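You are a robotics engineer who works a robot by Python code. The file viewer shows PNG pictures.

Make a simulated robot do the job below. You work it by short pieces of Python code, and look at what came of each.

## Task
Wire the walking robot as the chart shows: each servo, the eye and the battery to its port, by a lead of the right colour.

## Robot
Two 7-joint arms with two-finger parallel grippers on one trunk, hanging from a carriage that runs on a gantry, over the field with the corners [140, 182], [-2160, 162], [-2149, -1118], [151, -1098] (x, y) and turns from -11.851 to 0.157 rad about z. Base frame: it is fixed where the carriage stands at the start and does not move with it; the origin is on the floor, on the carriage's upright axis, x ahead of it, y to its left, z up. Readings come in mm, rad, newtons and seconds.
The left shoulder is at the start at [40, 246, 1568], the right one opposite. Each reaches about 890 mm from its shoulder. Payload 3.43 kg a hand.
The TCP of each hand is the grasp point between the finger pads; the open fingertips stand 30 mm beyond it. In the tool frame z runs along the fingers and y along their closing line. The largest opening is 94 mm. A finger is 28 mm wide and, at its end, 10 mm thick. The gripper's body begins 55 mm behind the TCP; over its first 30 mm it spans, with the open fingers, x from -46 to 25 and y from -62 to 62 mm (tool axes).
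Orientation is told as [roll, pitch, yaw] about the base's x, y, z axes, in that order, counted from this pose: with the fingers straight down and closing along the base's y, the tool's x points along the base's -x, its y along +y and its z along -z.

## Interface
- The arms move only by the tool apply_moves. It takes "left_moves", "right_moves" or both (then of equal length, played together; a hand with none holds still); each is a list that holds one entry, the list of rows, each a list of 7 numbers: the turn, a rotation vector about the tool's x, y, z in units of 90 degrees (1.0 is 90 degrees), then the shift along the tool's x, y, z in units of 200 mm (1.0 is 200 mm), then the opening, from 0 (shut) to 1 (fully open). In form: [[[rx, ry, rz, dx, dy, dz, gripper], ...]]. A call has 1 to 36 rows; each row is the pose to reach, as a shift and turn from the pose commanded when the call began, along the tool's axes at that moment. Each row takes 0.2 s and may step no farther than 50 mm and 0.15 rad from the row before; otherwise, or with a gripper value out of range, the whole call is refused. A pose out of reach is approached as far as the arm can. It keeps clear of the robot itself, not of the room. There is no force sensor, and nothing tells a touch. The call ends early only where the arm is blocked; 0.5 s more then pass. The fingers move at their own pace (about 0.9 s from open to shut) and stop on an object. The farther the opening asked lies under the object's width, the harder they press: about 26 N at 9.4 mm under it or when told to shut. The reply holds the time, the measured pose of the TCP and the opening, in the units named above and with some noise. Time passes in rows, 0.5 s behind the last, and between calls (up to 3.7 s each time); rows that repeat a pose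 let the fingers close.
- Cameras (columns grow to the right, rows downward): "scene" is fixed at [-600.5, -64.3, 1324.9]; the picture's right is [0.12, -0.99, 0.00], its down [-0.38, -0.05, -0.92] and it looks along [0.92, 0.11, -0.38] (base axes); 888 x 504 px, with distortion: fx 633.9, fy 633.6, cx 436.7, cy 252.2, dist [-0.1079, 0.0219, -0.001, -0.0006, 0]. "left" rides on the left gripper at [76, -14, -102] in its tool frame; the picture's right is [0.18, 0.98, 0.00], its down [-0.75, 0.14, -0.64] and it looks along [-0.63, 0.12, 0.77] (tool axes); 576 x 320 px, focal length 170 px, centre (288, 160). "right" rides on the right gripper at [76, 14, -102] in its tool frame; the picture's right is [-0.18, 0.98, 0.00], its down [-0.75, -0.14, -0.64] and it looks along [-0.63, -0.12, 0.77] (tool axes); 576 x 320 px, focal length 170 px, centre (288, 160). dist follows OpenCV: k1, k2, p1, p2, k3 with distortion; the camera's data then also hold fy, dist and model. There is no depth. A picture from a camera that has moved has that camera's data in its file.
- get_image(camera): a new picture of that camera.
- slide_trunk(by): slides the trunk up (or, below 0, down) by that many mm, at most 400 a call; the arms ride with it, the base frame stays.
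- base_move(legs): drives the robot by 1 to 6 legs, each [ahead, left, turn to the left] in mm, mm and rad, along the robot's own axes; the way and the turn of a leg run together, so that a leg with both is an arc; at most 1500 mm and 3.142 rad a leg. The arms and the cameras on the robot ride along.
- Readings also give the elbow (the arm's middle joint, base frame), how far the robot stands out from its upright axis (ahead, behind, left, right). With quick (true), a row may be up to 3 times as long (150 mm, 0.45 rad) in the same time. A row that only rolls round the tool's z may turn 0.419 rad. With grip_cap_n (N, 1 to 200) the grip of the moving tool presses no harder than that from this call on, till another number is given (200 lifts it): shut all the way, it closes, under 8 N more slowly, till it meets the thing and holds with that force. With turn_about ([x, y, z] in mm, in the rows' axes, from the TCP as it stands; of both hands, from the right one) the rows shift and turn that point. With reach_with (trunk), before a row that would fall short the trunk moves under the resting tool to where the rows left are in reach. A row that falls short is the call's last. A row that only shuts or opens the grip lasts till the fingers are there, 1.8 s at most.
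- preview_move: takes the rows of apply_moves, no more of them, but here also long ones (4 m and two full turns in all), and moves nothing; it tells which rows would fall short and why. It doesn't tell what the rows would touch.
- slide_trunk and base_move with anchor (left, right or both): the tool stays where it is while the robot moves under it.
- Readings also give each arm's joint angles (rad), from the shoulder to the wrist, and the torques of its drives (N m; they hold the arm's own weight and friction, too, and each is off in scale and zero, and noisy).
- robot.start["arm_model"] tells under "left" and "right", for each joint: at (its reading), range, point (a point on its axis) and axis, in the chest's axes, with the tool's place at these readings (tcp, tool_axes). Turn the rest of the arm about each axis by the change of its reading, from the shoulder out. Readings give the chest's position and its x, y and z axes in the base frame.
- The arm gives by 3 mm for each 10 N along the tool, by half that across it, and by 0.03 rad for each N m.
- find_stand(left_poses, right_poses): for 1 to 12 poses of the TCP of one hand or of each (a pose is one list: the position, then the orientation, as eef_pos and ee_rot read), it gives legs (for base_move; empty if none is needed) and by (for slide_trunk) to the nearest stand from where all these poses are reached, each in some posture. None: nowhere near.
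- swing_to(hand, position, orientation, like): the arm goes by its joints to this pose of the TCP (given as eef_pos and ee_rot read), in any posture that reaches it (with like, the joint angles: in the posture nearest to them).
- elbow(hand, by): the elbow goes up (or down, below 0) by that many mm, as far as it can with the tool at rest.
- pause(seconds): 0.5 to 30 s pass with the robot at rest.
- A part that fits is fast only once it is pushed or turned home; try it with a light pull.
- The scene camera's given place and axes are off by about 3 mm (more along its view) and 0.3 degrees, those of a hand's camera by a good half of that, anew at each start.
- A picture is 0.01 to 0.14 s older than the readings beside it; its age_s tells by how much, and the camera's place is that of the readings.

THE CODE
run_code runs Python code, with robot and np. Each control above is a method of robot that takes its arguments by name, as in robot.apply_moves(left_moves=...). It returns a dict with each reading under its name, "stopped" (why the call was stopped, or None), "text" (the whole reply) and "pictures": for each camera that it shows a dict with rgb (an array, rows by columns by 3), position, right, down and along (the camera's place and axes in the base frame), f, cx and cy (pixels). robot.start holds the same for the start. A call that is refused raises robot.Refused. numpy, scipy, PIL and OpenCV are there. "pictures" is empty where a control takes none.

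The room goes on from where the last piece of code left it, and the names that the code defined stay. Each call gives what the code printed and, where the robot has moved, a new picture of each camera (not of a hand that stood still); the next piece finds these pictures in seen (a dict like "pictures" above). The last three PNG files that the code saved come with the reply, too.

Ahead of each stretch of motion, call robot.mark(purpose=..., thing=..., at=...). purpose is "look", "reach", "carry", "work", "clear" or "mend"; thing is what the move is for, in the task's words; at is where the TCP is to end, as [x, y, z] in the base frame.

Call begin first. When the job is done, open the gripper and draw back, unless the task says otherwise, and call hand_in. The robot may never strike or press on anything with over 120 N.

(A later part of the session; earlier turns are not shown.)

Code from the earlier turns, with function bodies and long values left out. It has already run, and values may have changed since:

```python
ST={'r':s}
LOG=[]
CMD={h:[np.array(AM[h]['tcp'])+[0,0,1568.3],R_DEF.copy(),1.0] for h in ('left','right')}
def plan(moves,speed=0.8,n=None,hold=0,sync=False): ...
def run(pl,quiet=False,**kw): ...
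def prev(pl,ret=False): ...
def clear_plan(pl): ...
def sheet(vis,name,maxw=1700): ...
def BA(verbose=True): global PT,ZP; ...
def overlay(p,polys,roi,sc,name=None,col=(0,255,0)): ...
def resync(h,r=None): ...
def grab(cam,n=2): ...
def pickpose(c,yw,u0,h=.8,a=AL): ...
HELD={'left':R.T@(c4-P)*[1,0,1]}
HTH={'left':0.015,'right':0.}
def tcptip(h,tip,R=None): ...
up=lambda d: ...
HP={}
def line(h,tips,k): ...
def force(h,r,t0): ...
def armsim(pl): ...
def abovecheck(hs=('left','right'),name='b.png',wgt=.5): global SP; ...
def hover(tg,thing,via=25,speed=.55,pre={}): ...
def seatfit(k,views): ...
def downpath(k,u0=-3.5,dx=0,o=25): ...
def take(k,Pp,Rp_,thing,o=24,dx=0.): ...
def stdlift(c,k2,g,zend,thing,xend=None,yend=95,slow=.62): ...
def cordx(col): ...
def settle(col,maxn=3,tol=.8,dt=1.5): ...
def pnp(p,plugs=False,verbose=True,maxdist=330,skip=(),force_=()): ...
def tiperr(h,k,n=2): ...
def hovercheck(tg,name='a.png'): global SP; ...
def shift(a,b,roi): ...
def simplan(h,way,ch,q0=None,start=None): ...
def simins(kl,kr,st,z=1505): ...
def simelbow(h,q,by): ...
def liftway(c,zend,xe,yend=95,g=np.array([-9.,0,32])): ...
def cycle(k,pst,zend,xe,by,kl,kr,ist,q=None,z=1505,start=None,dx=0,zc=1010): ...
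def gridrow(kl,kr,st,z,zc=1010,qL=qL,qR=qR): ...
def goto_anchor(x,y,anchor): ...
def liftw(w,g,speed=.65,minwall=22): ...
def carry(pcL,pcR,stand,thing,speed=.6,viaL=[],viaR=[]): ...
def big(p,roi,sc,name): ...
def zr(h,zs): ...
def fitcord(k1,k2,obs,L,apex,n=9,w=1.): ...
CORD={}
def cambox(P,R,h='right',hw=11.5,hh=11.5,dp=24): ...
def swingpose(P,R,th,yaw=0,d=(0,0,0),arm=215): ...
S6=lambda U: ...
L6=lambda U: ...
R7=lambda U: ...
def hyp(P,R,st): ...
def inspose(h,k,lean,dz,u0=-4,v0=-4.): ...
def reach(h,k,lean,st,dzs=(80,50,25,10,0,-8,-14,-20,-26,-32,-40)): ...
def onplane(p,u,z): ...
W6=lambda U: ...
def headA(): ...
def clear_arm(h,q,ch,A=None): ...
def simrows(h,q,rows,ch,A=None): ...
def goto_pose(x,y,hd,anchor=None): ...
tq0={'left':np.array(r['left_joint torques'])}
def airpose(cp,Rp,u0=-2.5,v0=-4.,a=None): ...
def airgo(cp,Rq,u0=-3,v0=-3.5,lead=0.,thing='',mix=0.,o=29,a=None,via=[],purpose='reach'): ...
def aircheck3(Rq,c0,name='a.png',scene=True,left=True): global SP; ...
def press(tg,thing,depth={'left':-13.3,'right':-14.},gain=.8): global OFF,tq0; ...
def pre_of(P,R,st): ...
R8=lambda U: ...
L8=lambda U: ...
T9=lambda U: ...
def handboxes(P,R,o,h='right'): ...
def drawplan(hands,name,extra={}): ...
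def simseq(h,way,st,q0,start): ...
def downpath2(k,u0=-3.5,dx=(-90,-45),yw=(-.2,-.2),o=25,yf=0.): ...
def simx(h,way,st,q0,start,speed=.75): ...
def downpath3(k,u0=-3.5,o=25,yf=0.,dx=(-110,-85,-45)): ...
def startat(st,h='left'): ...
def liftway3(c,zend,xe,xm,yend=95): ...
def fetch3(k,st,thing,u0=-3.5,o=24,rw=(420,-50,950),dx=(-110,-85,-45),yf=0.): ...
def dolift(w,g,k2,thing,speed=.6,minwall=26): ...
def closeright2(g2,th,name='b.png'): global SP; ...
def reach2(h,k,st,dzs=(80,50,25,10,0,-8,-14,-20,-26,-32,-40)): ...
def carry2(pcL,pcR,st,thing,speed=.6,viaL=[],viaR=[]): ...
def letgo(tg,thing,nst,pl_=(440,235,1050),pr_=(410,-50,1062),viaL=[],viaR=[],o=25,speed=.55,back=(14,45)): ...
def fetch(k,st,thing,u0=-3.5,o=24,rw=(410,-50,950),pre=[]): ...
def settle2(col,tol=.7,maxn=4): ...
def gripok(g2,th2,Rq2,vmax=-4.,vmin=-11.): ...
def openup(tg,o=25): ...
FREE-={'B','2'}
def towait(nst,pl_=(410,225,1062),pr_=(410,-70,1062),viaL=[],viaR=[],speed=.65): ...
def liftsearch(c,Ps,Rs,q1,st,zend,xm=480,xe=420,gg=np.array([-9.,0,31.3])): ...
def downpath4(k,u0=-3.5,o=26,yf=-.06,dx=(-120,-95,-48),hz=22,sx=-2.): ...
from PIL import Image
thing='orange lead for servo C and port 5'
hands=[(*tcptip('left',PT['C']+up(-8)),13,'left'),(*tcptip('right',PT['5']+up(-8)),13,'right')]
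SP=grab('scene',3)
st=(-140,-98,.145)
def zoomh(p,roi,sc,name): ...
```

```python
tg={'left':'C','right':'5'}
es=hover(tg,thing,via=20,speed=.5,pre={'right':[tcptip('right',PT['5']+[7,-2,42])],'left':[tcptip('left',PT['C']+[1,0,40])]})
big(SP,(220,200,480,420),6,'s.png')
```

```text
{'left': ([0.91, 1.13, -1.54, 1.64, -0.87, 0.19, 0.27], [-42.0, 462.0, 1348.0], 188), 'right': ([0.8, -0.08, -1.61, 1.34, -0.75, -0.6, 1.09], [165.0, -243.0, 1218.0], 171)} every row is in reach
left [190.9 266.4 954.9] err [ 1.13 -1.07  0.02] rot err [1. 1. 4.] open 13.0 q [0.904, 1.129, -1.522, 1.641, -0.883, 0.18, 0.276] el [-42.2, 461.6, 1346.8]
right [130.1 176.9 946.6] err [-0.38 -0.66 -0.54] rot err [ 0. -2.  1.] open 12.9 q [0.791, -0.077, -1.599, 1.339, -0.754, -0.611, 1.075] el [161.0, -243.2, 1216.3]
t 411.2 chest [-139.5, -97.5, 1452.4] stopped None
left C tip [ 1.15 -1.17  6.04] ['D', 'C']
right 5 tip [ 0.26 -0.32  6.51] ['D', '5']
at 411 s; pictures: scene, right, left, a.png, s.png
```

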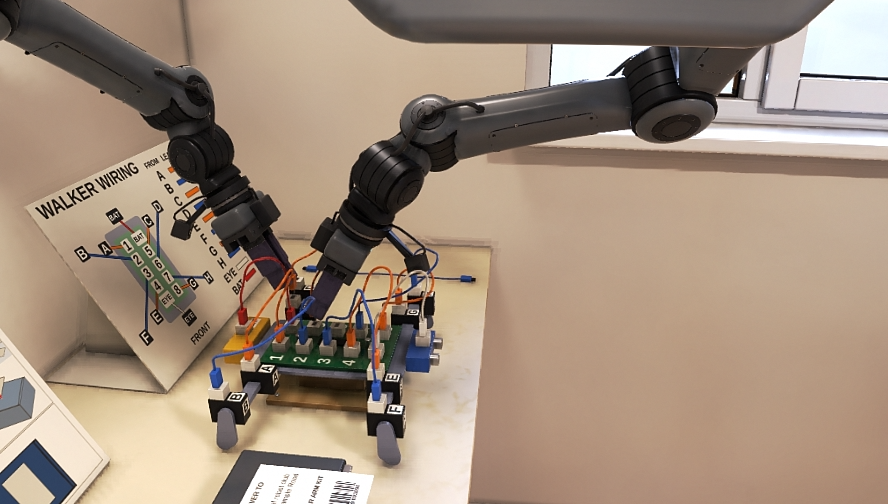

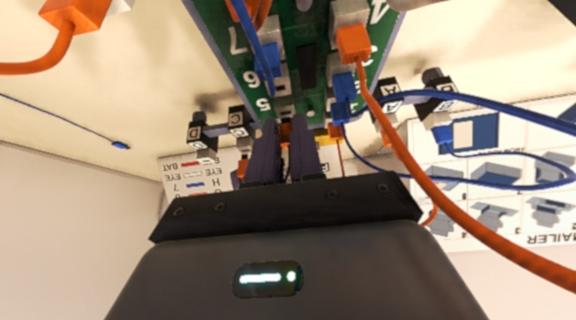

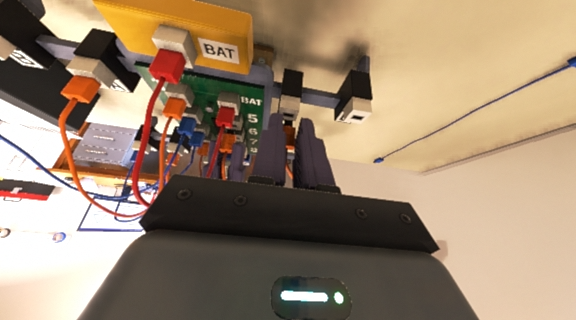

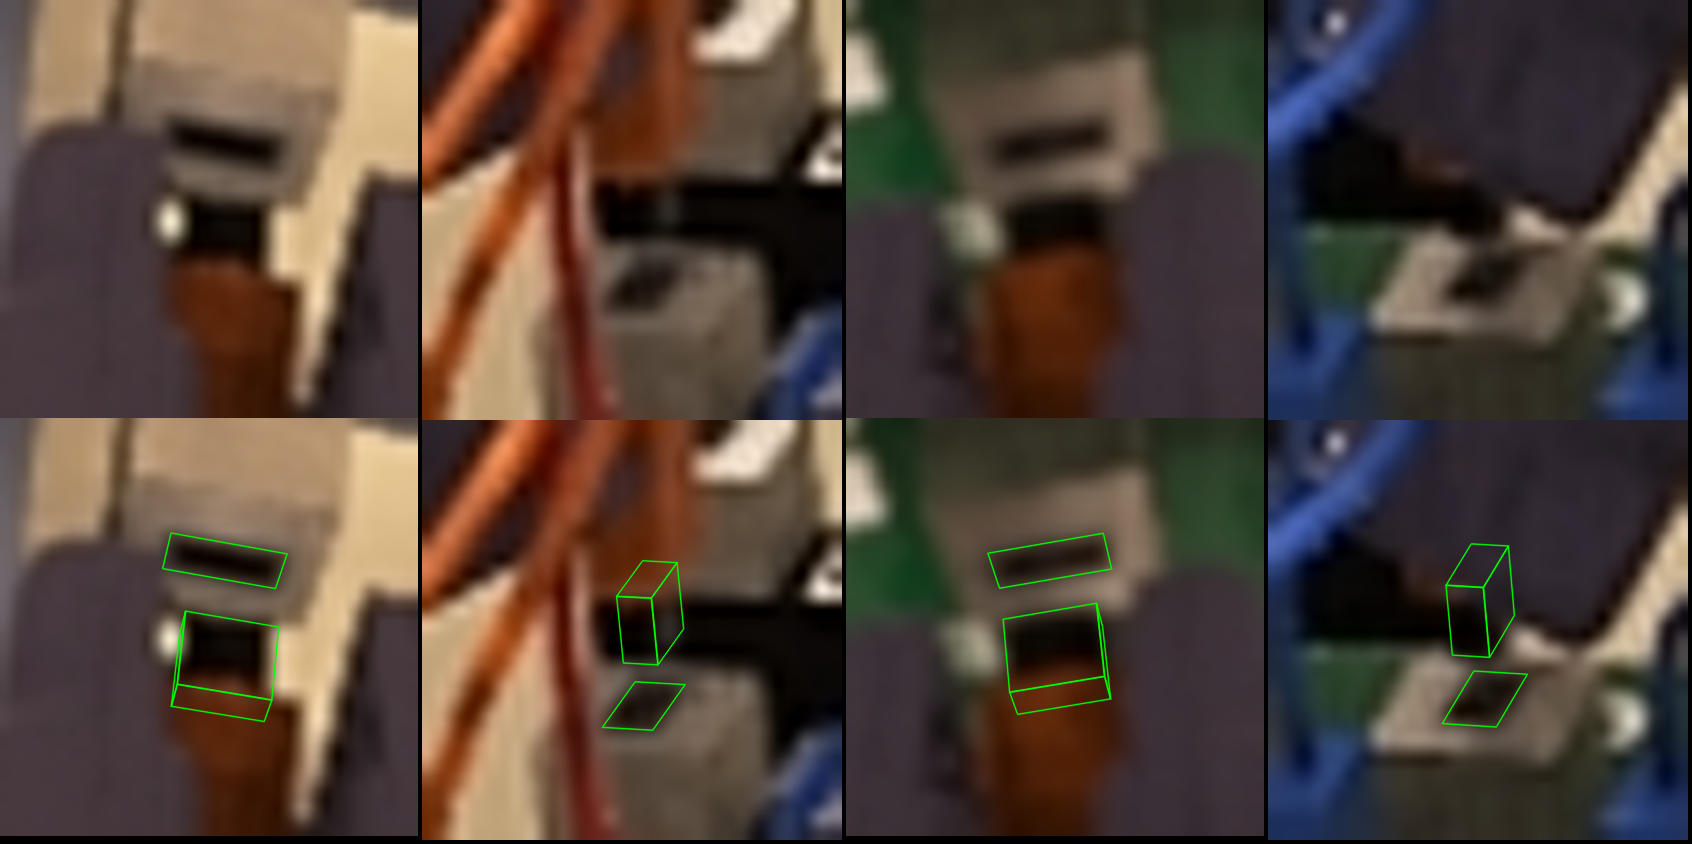

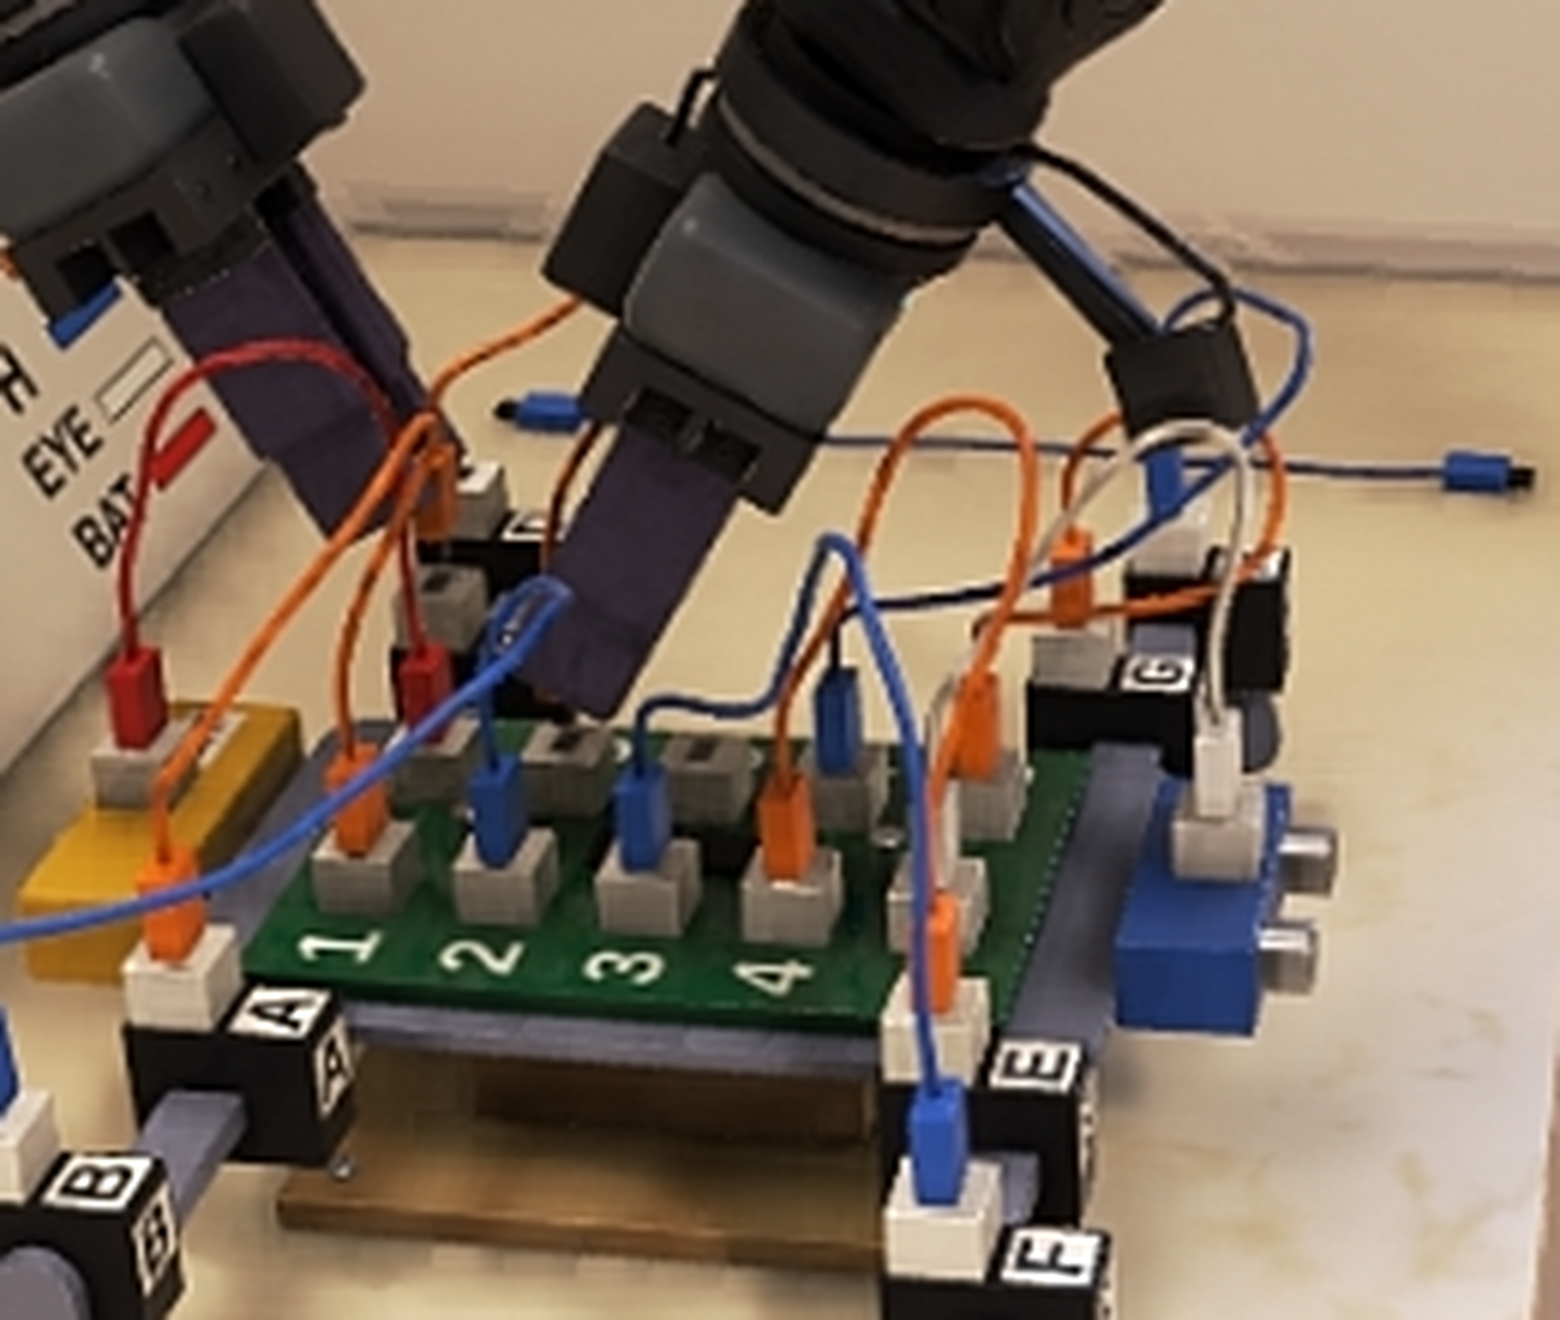

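```python
ok=press(tg,thing,gain=.85); print(ok)
big(SP,(220,200,480,420),6,'s.png')
```

```text
left C tip [ 1.15 -1.17  6.03] ['D', 'C']
right 5 tip [ 0.27 -0.33  6.52] ['D', '5']
forces {'left': array([-4.78,  0.21, 17.15]), 'right': array([-2.61, -8.55, 17.43])}
left C tip [ 0.52 -0.16 -7.77] ['D']
right 5 tip [ 0.23 -0.3  -7.67] ['D']
True
at 413 s; pictures: scene, right, left, a.png, s.png
```

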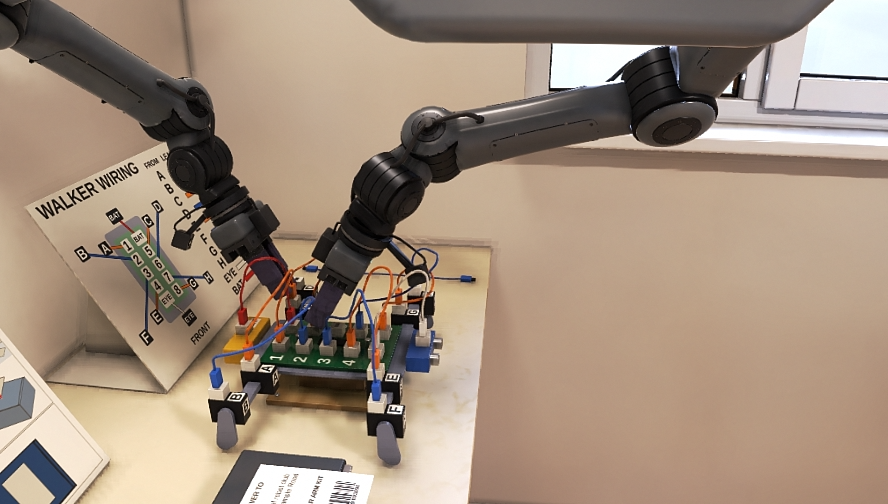

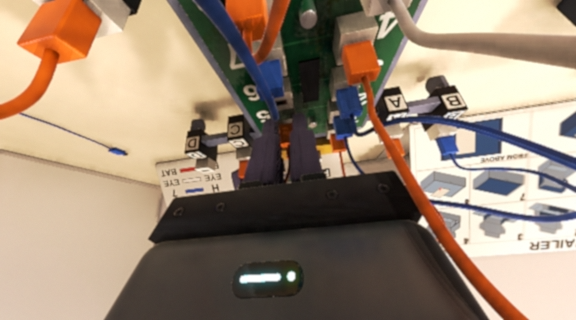

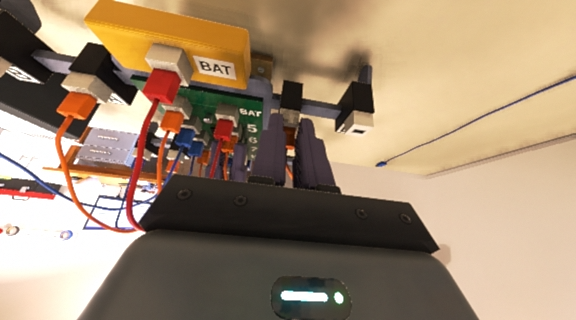

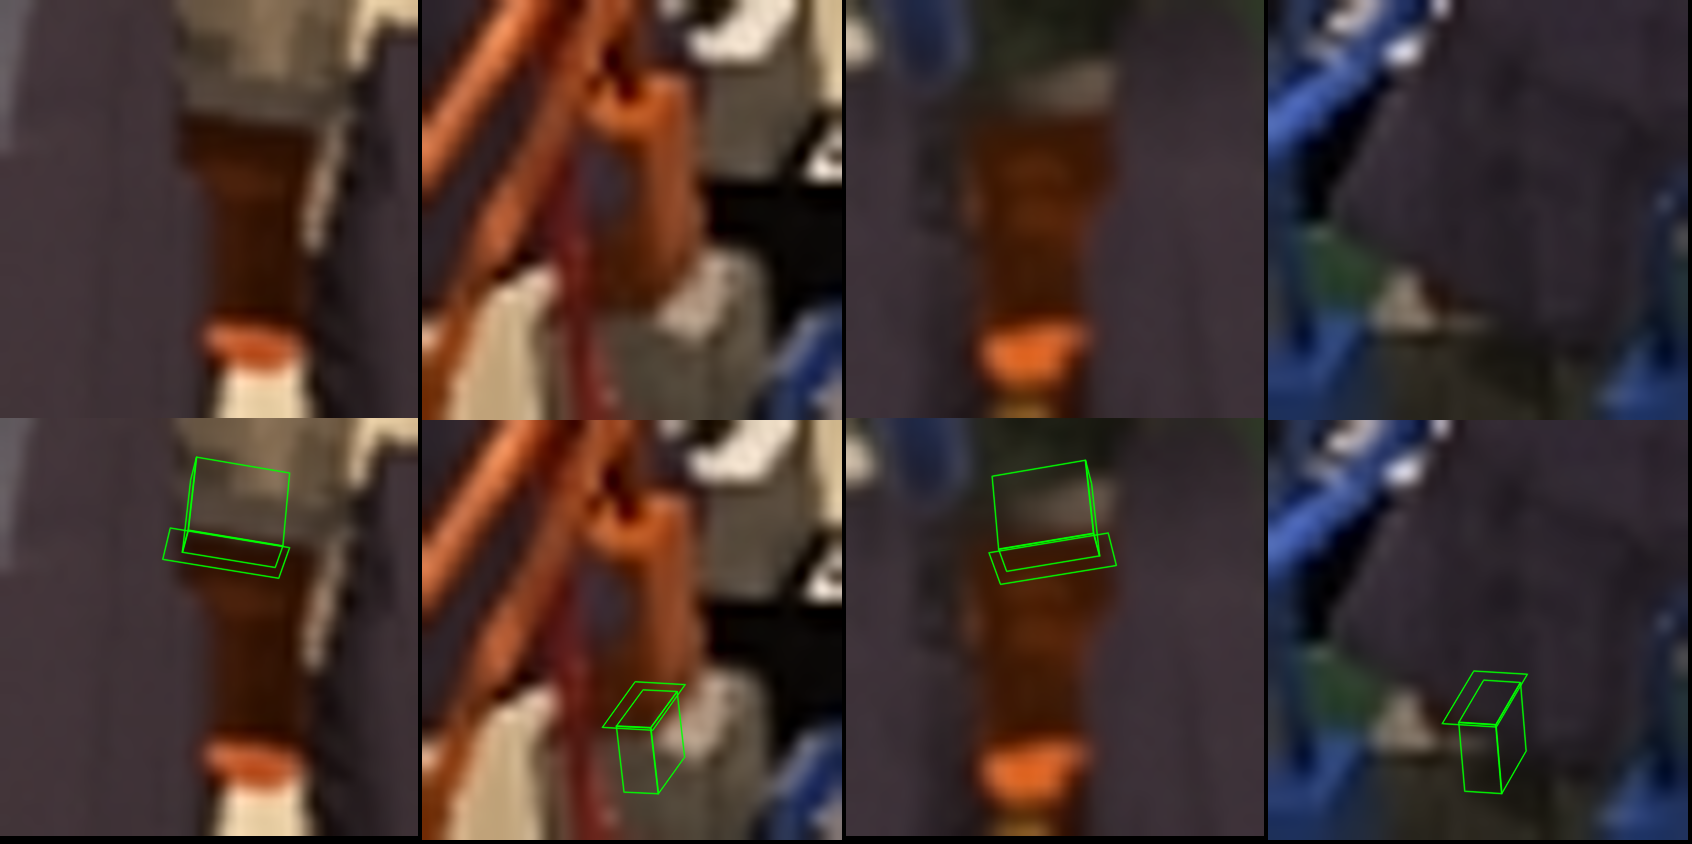

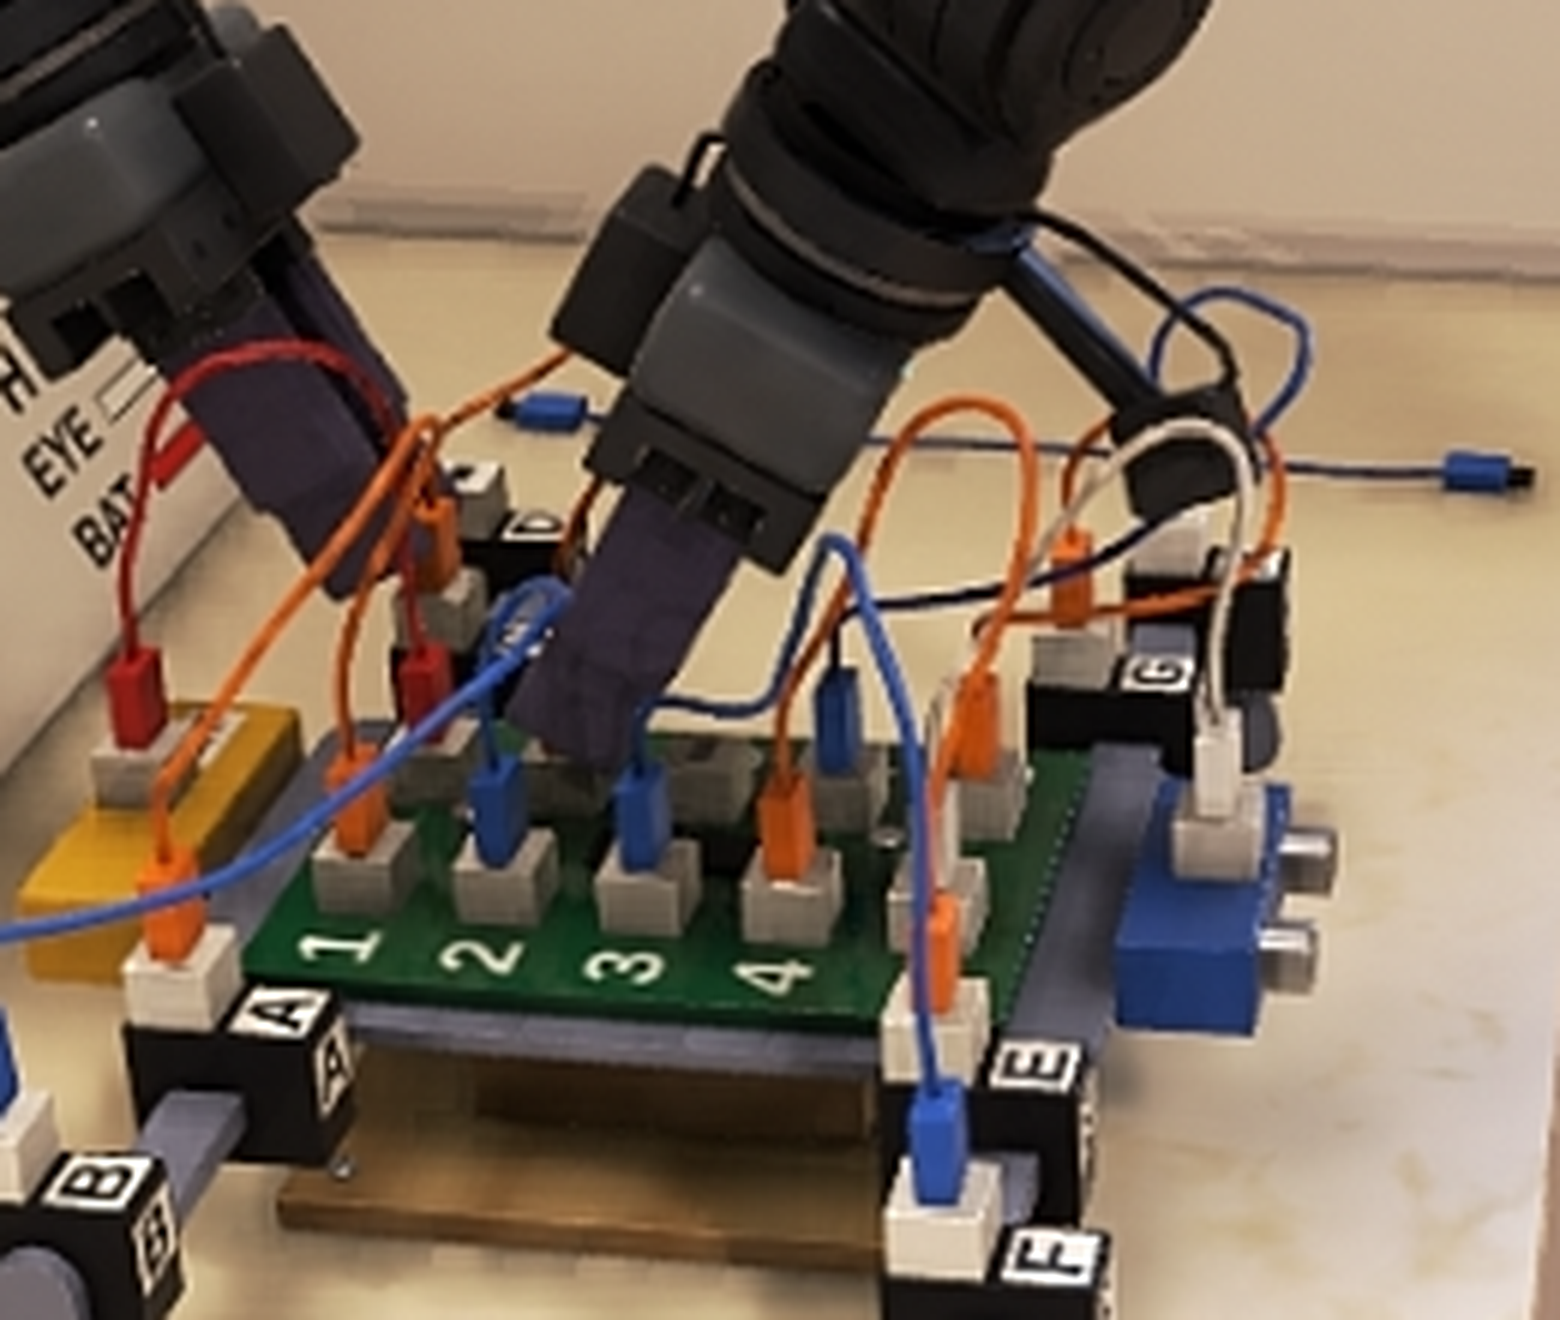

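```python
def pull2(tg,thing,to):
    h0=list(tg)[0]; robot.mark(purpose='work',thing=thing,at=tcptip(h0,PT[tg[h0]]+up(to[h0]))[0].tolist())
    r=run({h:line(h,[OFF[h]+up(-9.5),OFF[h]+up(to[h])],k) for h,k in tg.items()},quiet=True); ok=True
    for h,k in tg.items():
        f=force(h,r,tq0[h]); e=tiperr(h,k); print('   pull force',f); ok&=(f[2]<-1. and e[2]<-6.6)
    return ok
print(pull2(tg,thing,{'left':-6.7,'right':-6.3}))
```

```text
left C tip [ 0.41  0.02 -7.86] ['D']
   pull force [ 1.57 -1.43 -0.95]
right 5 tip [ 0.43  0.02 -7.52] ['D']
   pull force [ 0.11 -1.19 -0.24]
False
at 413 s; pictures: scene
```

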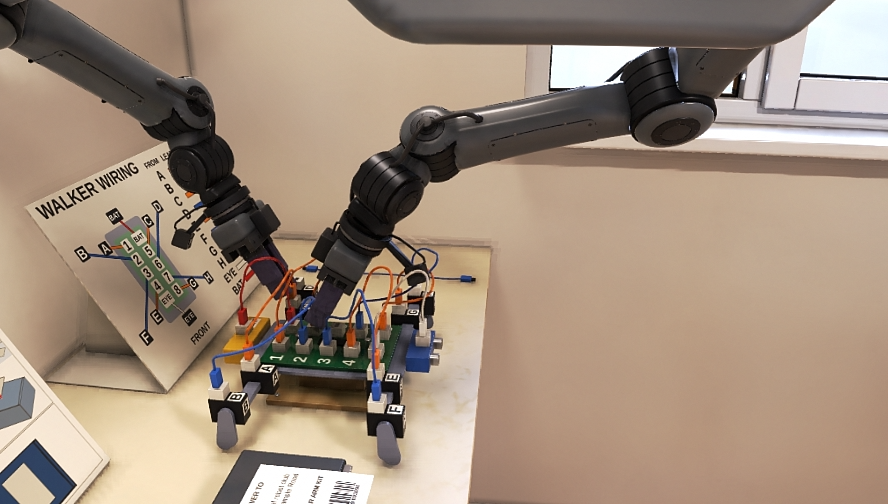

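```python
to={'left':-6.0,'right':-5.5}
r=run({h:line(h,[OFF[h]+up(to[h])],k) for h,k in tg.items()},quiet=True)
for h,k in tg.items():
    f=force(h,r,tq0[h]); e=tiperr(h,k); print('   pull force',f)
```

```text
left C tip [ 0.17  0.33 -7.52] ['D']
   pull force [ 3.07 -2.79 -6.88]
right 5 tip [ 0.73 -0.03 -7.7 ] ['D', '6']
   pull force [ 0.74  1.47 -5.53]
at 414 s; pictures: scene
```

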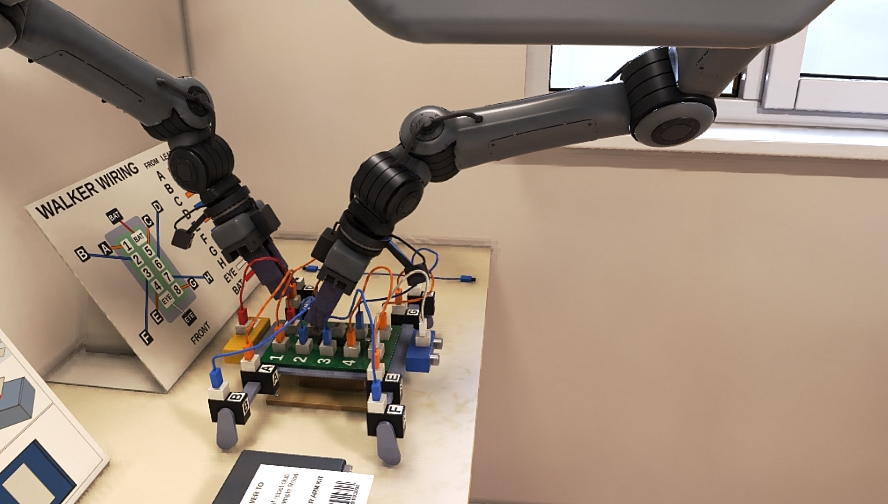

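```python
P0L=tcptip('left',PT['C']+OFF['left']+up(-9.3)); P0R=tcptip('right',PT['5']+OFF['right']+up(-9.3))
robot.mark(purpose='clear',thing=thing,at=(P0L[0]+[3,32,72]).tolist())
r=openup(tg)
PL,RL,oL=CMD['left']; PR,RR,oR=CMD['right']
pl=plan({'left':[(PL+np.array(d,float),RL,25) for d in ((0,7,15),(1,20,42),(4,32,72))],'right':[(PR+np.array(d,float),RR,25) for d in ((0,-10,11),(1,-28,34),(2,-46,60))]},speed=.45)
t=prev(pl); print(t,clear_plan(pl),armsim(pl)); assert 'every row' in t
r=run(pl); FREE-={'C','5'}
SP=grab('scene',3); big(SP,(220,180,480,400),6,'s.png')
HP['left']=grab('left',2); HP['right']=grab('right',2)
zoomh(HP['left'],(140,0,420,200),5,'b.png'); zoomh(HP['right'],(140,0,420,200),5,'a.png')
```

```text
every row is in reach {'left': {'table': 93, 'wallx': 374, 'wally': 142, 'sill': 445, 'walker': 1, 'chart': 53}, 'right': {'table': 83, 'wallx': 435, 'wally': 385, 'sill': 390, 'walker': 0, 'chart': 207}} {'left': ([0.99, 1.23, -1.48, 1.7, -1.0, 0.25, 0.27], [-61.0, 475.0, 1377.0], 188), 'right': ([0.84, 0.06, -1.54, 1.6, -0.9, -0.66, 1.22], [185.0, -289.0, 1225.0], 171)}
left [ 192.4  299.7 1011.6] err [-1.55  0.41  0.02] rot err [ 3. -2. -2.] open 25.0 q [0.977, 1.234, -1.461, 1.703, -1.009, 0.239, 0.265] el [-61.7, 474.4, 1373.5]
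right [131.9 133.3 990.1] err [-0.63  1.79 -1.74] rot err [-3. -1.  3.] open 24.9 q [0.826, 0.065, -1.538, 1.599, -0.901, -0.674, 1.211] el [185.4, -288.2, 1223.9]
t 416.4 chest [-139.5, -97.5, 1452.4] stopped None
at 416 s; pictures: scene, right, left, s.png, b.png, a.png
```

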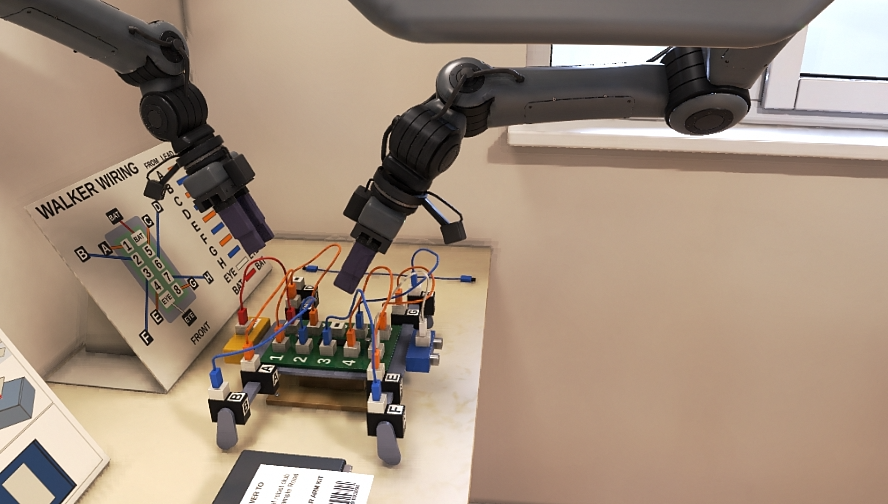

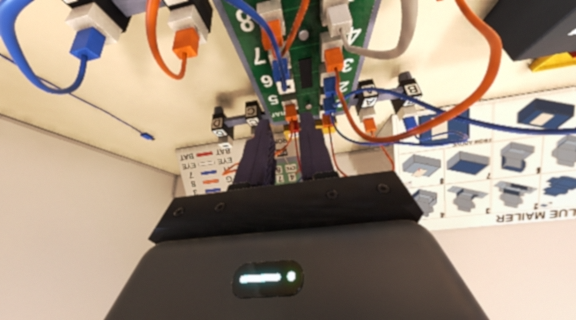

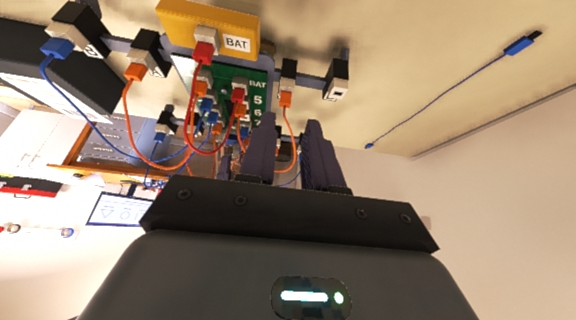

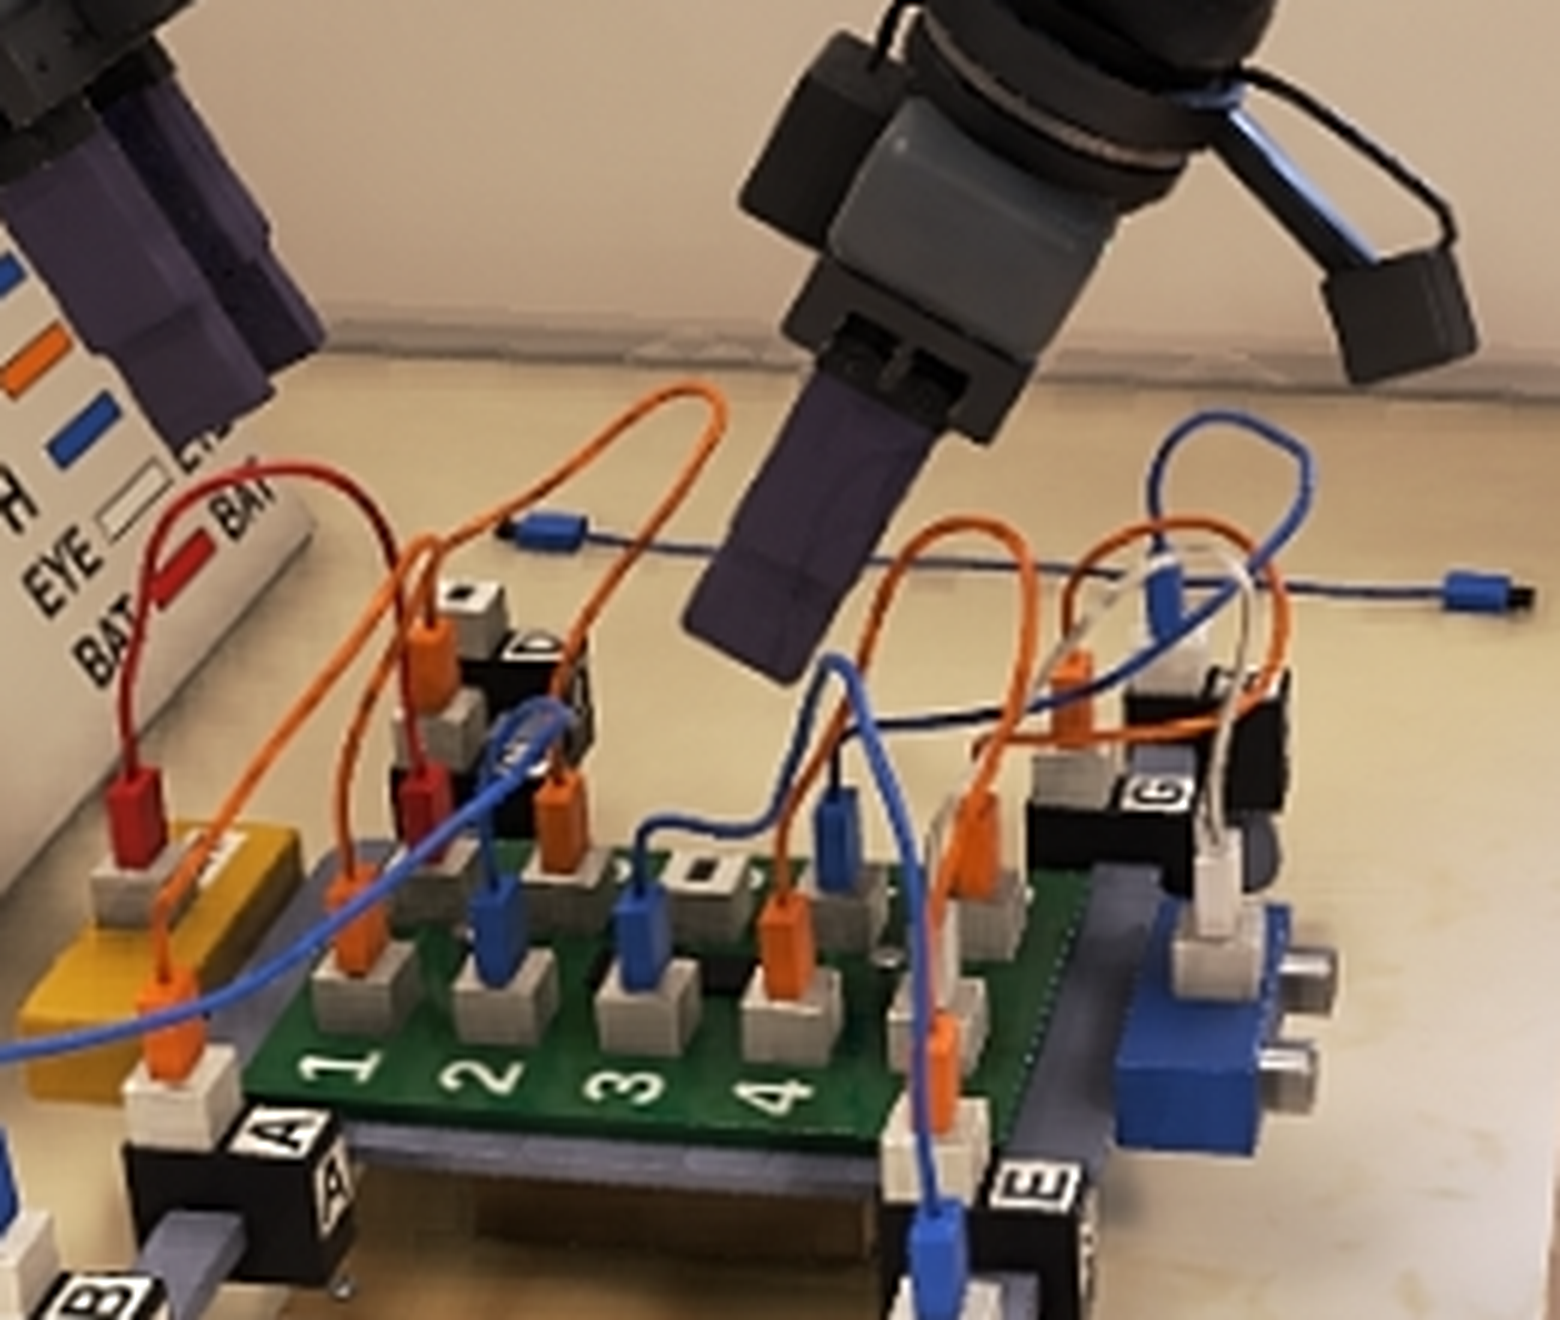

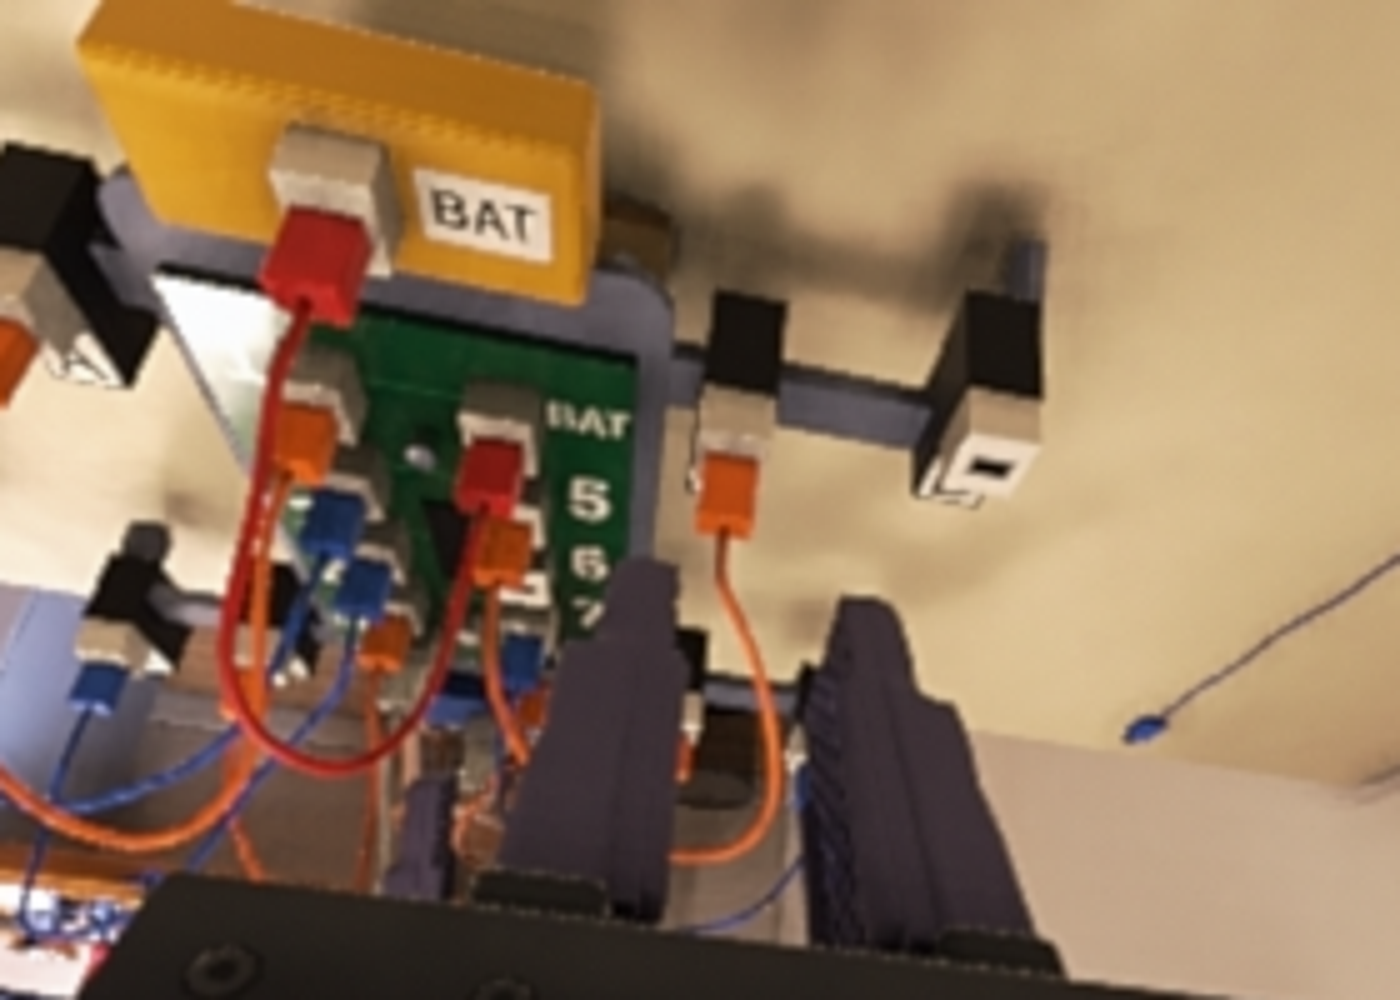

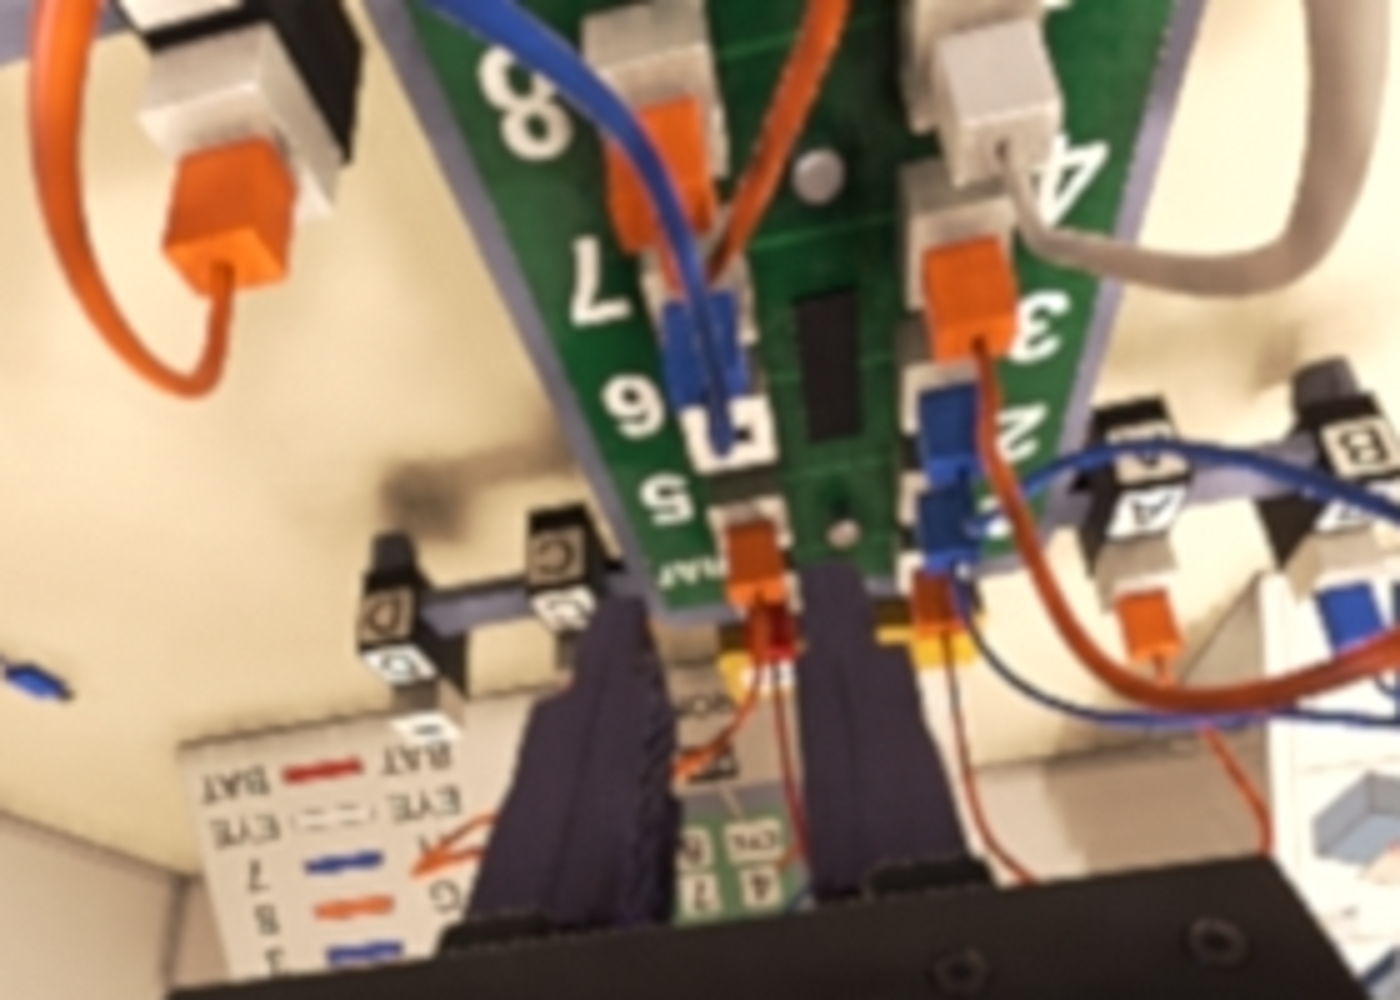

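```python
pnp(HP['left'],True,verbose=False); pnp(HP['right'],True,verbose=False)
v=seatfit('C',[HP['left'],SP])+seatfit('5',[HP['right'],SP]); sheet(v,'a.png')
resync('left'); resync('right'); q0=np.array(ST['r']['left_joint angles']); cz=ST['r']['chest position'][2]
k='b1L'
for st in ((20,-105,0,cz),(35,-105,0,cz),(50,-105,0,cz),(35,-125,0,cz),(50,-125,0,cz),(65,-125,0,cz)):
    s0=startat(st); way=downpath(k,-3.5,o=24); Ps,Rs=pickpose(PT[k],0,-3.5)
    qs,xs,w,gap,cl=simx('left',way+[(Ps,Rs,24)],st,q0,s0)
    lw=liftway(PT[k],1154,410); qs2,xs2,w2,gap2,cl2=simx('left',lw,st,qs[-1],(Ps,Rs),.6)
    print(st[:2],s0[0].round(),'pick',qs[-1].round(2),round(w,3),round(gap),cl['wallx'],cl['wally'],'| lift',qs2[-1].round(2),round(w2,3),round(gap2),cl2['wallx'],cl2['wally'])
```

```text
C [ 0.05  0.01 -0.13  0.02  0.01] 0.13 10.3
5 [-0.25 -0.38 -0.6  -0.01 -0.02] 0.14 10.6
(20, -105) [ 406.  240. 1012.] pick [ 0.8  -0.04 -2.    0.06 -1.2  -0.73  0.52] 0.0 154 63 66 | lift [ 1.56  1.23 -1.7   2.16 -1.04  0.23  0.96] 0.0 166 72 62
(35, -105) [ 421.  240. 1012.] pick [ 0.84 -0.02 -2.38  0.29 -1.34 -0.42  0.85] 0.0 157 62 65 | lift [ 1.67  1.26 -1.83  2.21 -0.99  0.23  0.98] 0.0 169 73 58
(50, -105) [ 436.  240. 1012.] pick [ 0.9   0.03 -2.44  0.49 -1.38 -0.39  1.  ] 0.0 156 61 64 | lift [ 1.75  1.28 -1.93  2.26 -0.96  0.22  1.  ] 0.0 171 73 55
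(35, -125) [ 421.  220. 1012.] pick [ 0.86  0.06 -2.24  0.36 -1.32 -0.56  0.8 ] 0.0 154 61 85 | lift [ 1.56  1.31 -1.7   2.19 -1.05  0.25  0.91] 0.0 165 68 73
(50, -125) [ 436.  220. 1012.] pick [ 0.9   0.1  -2.34  0.52 -1.36 -0.49  0.95] 0.0 154 60 84 | lift [ 1.67  1.34 -1.83  2.24 -1.02  0.24  0.93] 0.0 168 69 69
(65, -125) [ 451.  220. 1012.] pick [ 0.93  0.12 -2.4   0.64 -1.39 -0.46  1.06] 0.0 155 59 83 | lift [ 1.76  1.37 -1.93  2.29 -0.99  0.23  0.94] 0.0 169 69 66
at 416 s; pictures: a.png
```

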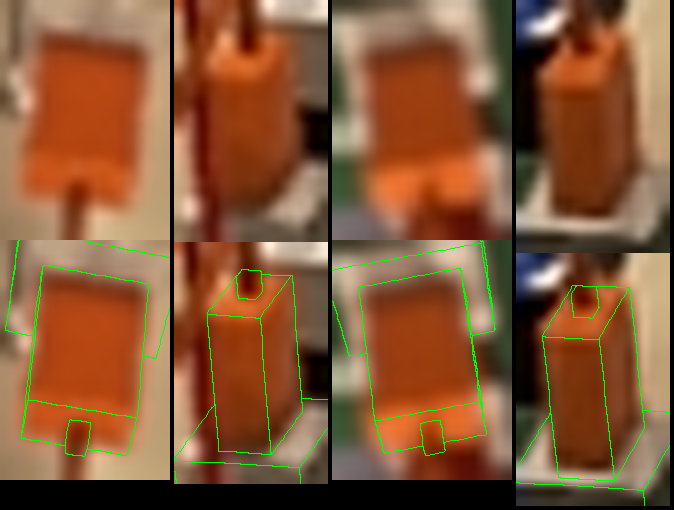

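```python
print([j['range'] for j in robot.start['arm_model']['left']['joints']] if 'joints' in robot.start['arm_model']['left'] else robot.start['arm_model']['left'])
last=None
for r,c_ in LOG:
    if 'left_eef_pos' in r and r['left_eef_pos'][2]<850 and r['left_opening']<14:
        if last is None or r['t']-last>10: print(r['t'],r['left_eef_pos'],r['chest position'],r['robot x, y, heading'][2],r['left_joint angles'])
        last=r['t']
last=None
for r,c_ in LOG:
    if 'left_eef_pos' in r and r['left_eef_pos'][2]>1100 and r['left_opening']<14:
        if last is None or r['t']-last>15: print('  up',r['t'],r['left_eef_pos'],r['chest position'],r['left_joint angles'])
        last=r['t']
```

```text
{'at': [-0.55309, -0.01466, 0.12095, 2.26701, 0.33894, -1.72456, -0.44593], 'range': [[-1.15192, 2.96706], [-0.40143, 2.56563], [-2.56563, 2.56563], [0.03491, 2.51327], [-1.46608, 1.46608], [-2.00713, 2.00713], [-3.00197, 3.00197]], 'point': [[40.0, 173.2, 0.0], [40.0, 246.2, 0.0], [-13.4, 244.7, -86.5], [-111.6, 245.0, -304.6], [171.3, 275.9, -294.6], [241.0, 309.2, -282.6], [241.0, 309.2, -337.6]], 'axis': [[0.0, -1.0, 0.0], [0.8509, 0.0, -0.5253], [0.5253, 0.0147, 0.8508], [0.1104, -0.9926, -0.0509], [-0.1381, -0.0661, 0.9882], [0.4314, -0.9022, 0.0], [0.0, 0.0, 1.0]], 'slides': [False, False, False, False, False, False, False], 'tcp': [241.0, 309.2, -472.6], 'tool_axes': [[-1.0, -0.0001, 0.0], [-0.0001, 1.0, 0.0], [0.0, 0.0, -1.0]]}
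17.2 [382.0, 257.3, 847.9] [0.5, -78.7, 1502.0] -0.007 [0.422, 0.312, -1.227, 0.86, -0.127, -1.67, -0.476]
55.0 [341.7, 248.7, 846.9] [-37.8, -80.6, 1503.4] -0.006 [0.419, 0.281, -1.183, 0.82, -0.126, -1.689, -0.457]
94.1 [344.2, 294.2, 847.9] [-41.9, -83.9, 1502.6] -0.016 [0.567, 0.288, -1.335, 0.641, -0.948, -1.456, 0.281]
138.0 [362.2, 279.6, 849.2] [-76.5, -85.5, 1502.9] 0.001 [0.667, 0.19, -1.553, 0.511, -0.798, -1.307, 0.105]
180.7 [425.0, 329.0, 847.8] [40.2, -71.8, 1505.6] 0.0 [0.632, 0.234, -1.487, 0.501, -1.033, -1.293, 0.408]
234.7 [503.6, 358.0, 845.9] [77.7, -100.1, 1461.1] -0.002 [0.742, 0.354, -1.531, 0.569, -1.119, -1.204, 0.398]
310.4 [534.6, 255.1, 847.4] [22.7, -102.6, 1447.9] -0.003 [0.768, 0.04, -1.271, 0.206, -0.45, -1.361, -0.372]
345.7 [456.5, 336.4, 847.7] [23.8, -99.4, 1450.5] 0.003 [0.859, 0.162, -2.033, 0.426, -1.318, -0.75, 0.735]
386.1 [547.2, 338.9, 848.3] [43.8, -129.1, 1451.2] 0.003 [0.766, 0.18, -1.288, 0.175, -0.417, -1.21, -0.44]
  up 61.3 [364.0, 120.8, 1127.2] [-37.8, -80.5, 1503.9] [0.663, 1.002, -0.871, 1.948, -1.265, -0.061, 0.707]
  up 101.3 [361.6, 123.8, 1178.4] [-42.1, -84.1, 1504.2] [0.815, 1.094, -0.941, 2.046, -1.262, 0.035, 0.817]
  up 144.1 [361.7, 122.6, 1123.2] [-75.5, -84.1, 1504.0] [0.763, 0.937, -0.934, 1.806, -1.279, -0.038, 0.641]
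  up 187.2 [419.8, 123.5, 1177.6] [40.2, -71.7, 1505.9] [0.794, 1.082, -0.939, 2.115, -1.26, 0.005, 0.871]
  up 240.9 [440.2, 119.5, 1128.2] [77.7, -100.1, 1461.5] [0.74, 1.183, -0.934, 2.155, -1.204, 0.033, 0.819]
  up 278.1 [85.3, 263.8, 1198.1] [-189.3, -96.8, 1448.2] [0.7, 1.517, -0.716, 2.229, -1.295, 0.396, 0.614]
  up 352.1 [408.0, 118.7, 1174.4] [23.9, -99.4, 1450.9] [1.384, 1.218, -1.489, 2.176, -1.107, 0.194, 0.972]
  up 392.8 [420.8, 119.2, 1129.1] [43.8, -129.1, 1450.5] [0.794, 1.227, -0.949, 2.103, -1.218, 0.103, 0.77]
at 416 s; pictures: none, as the robot has not moved
```

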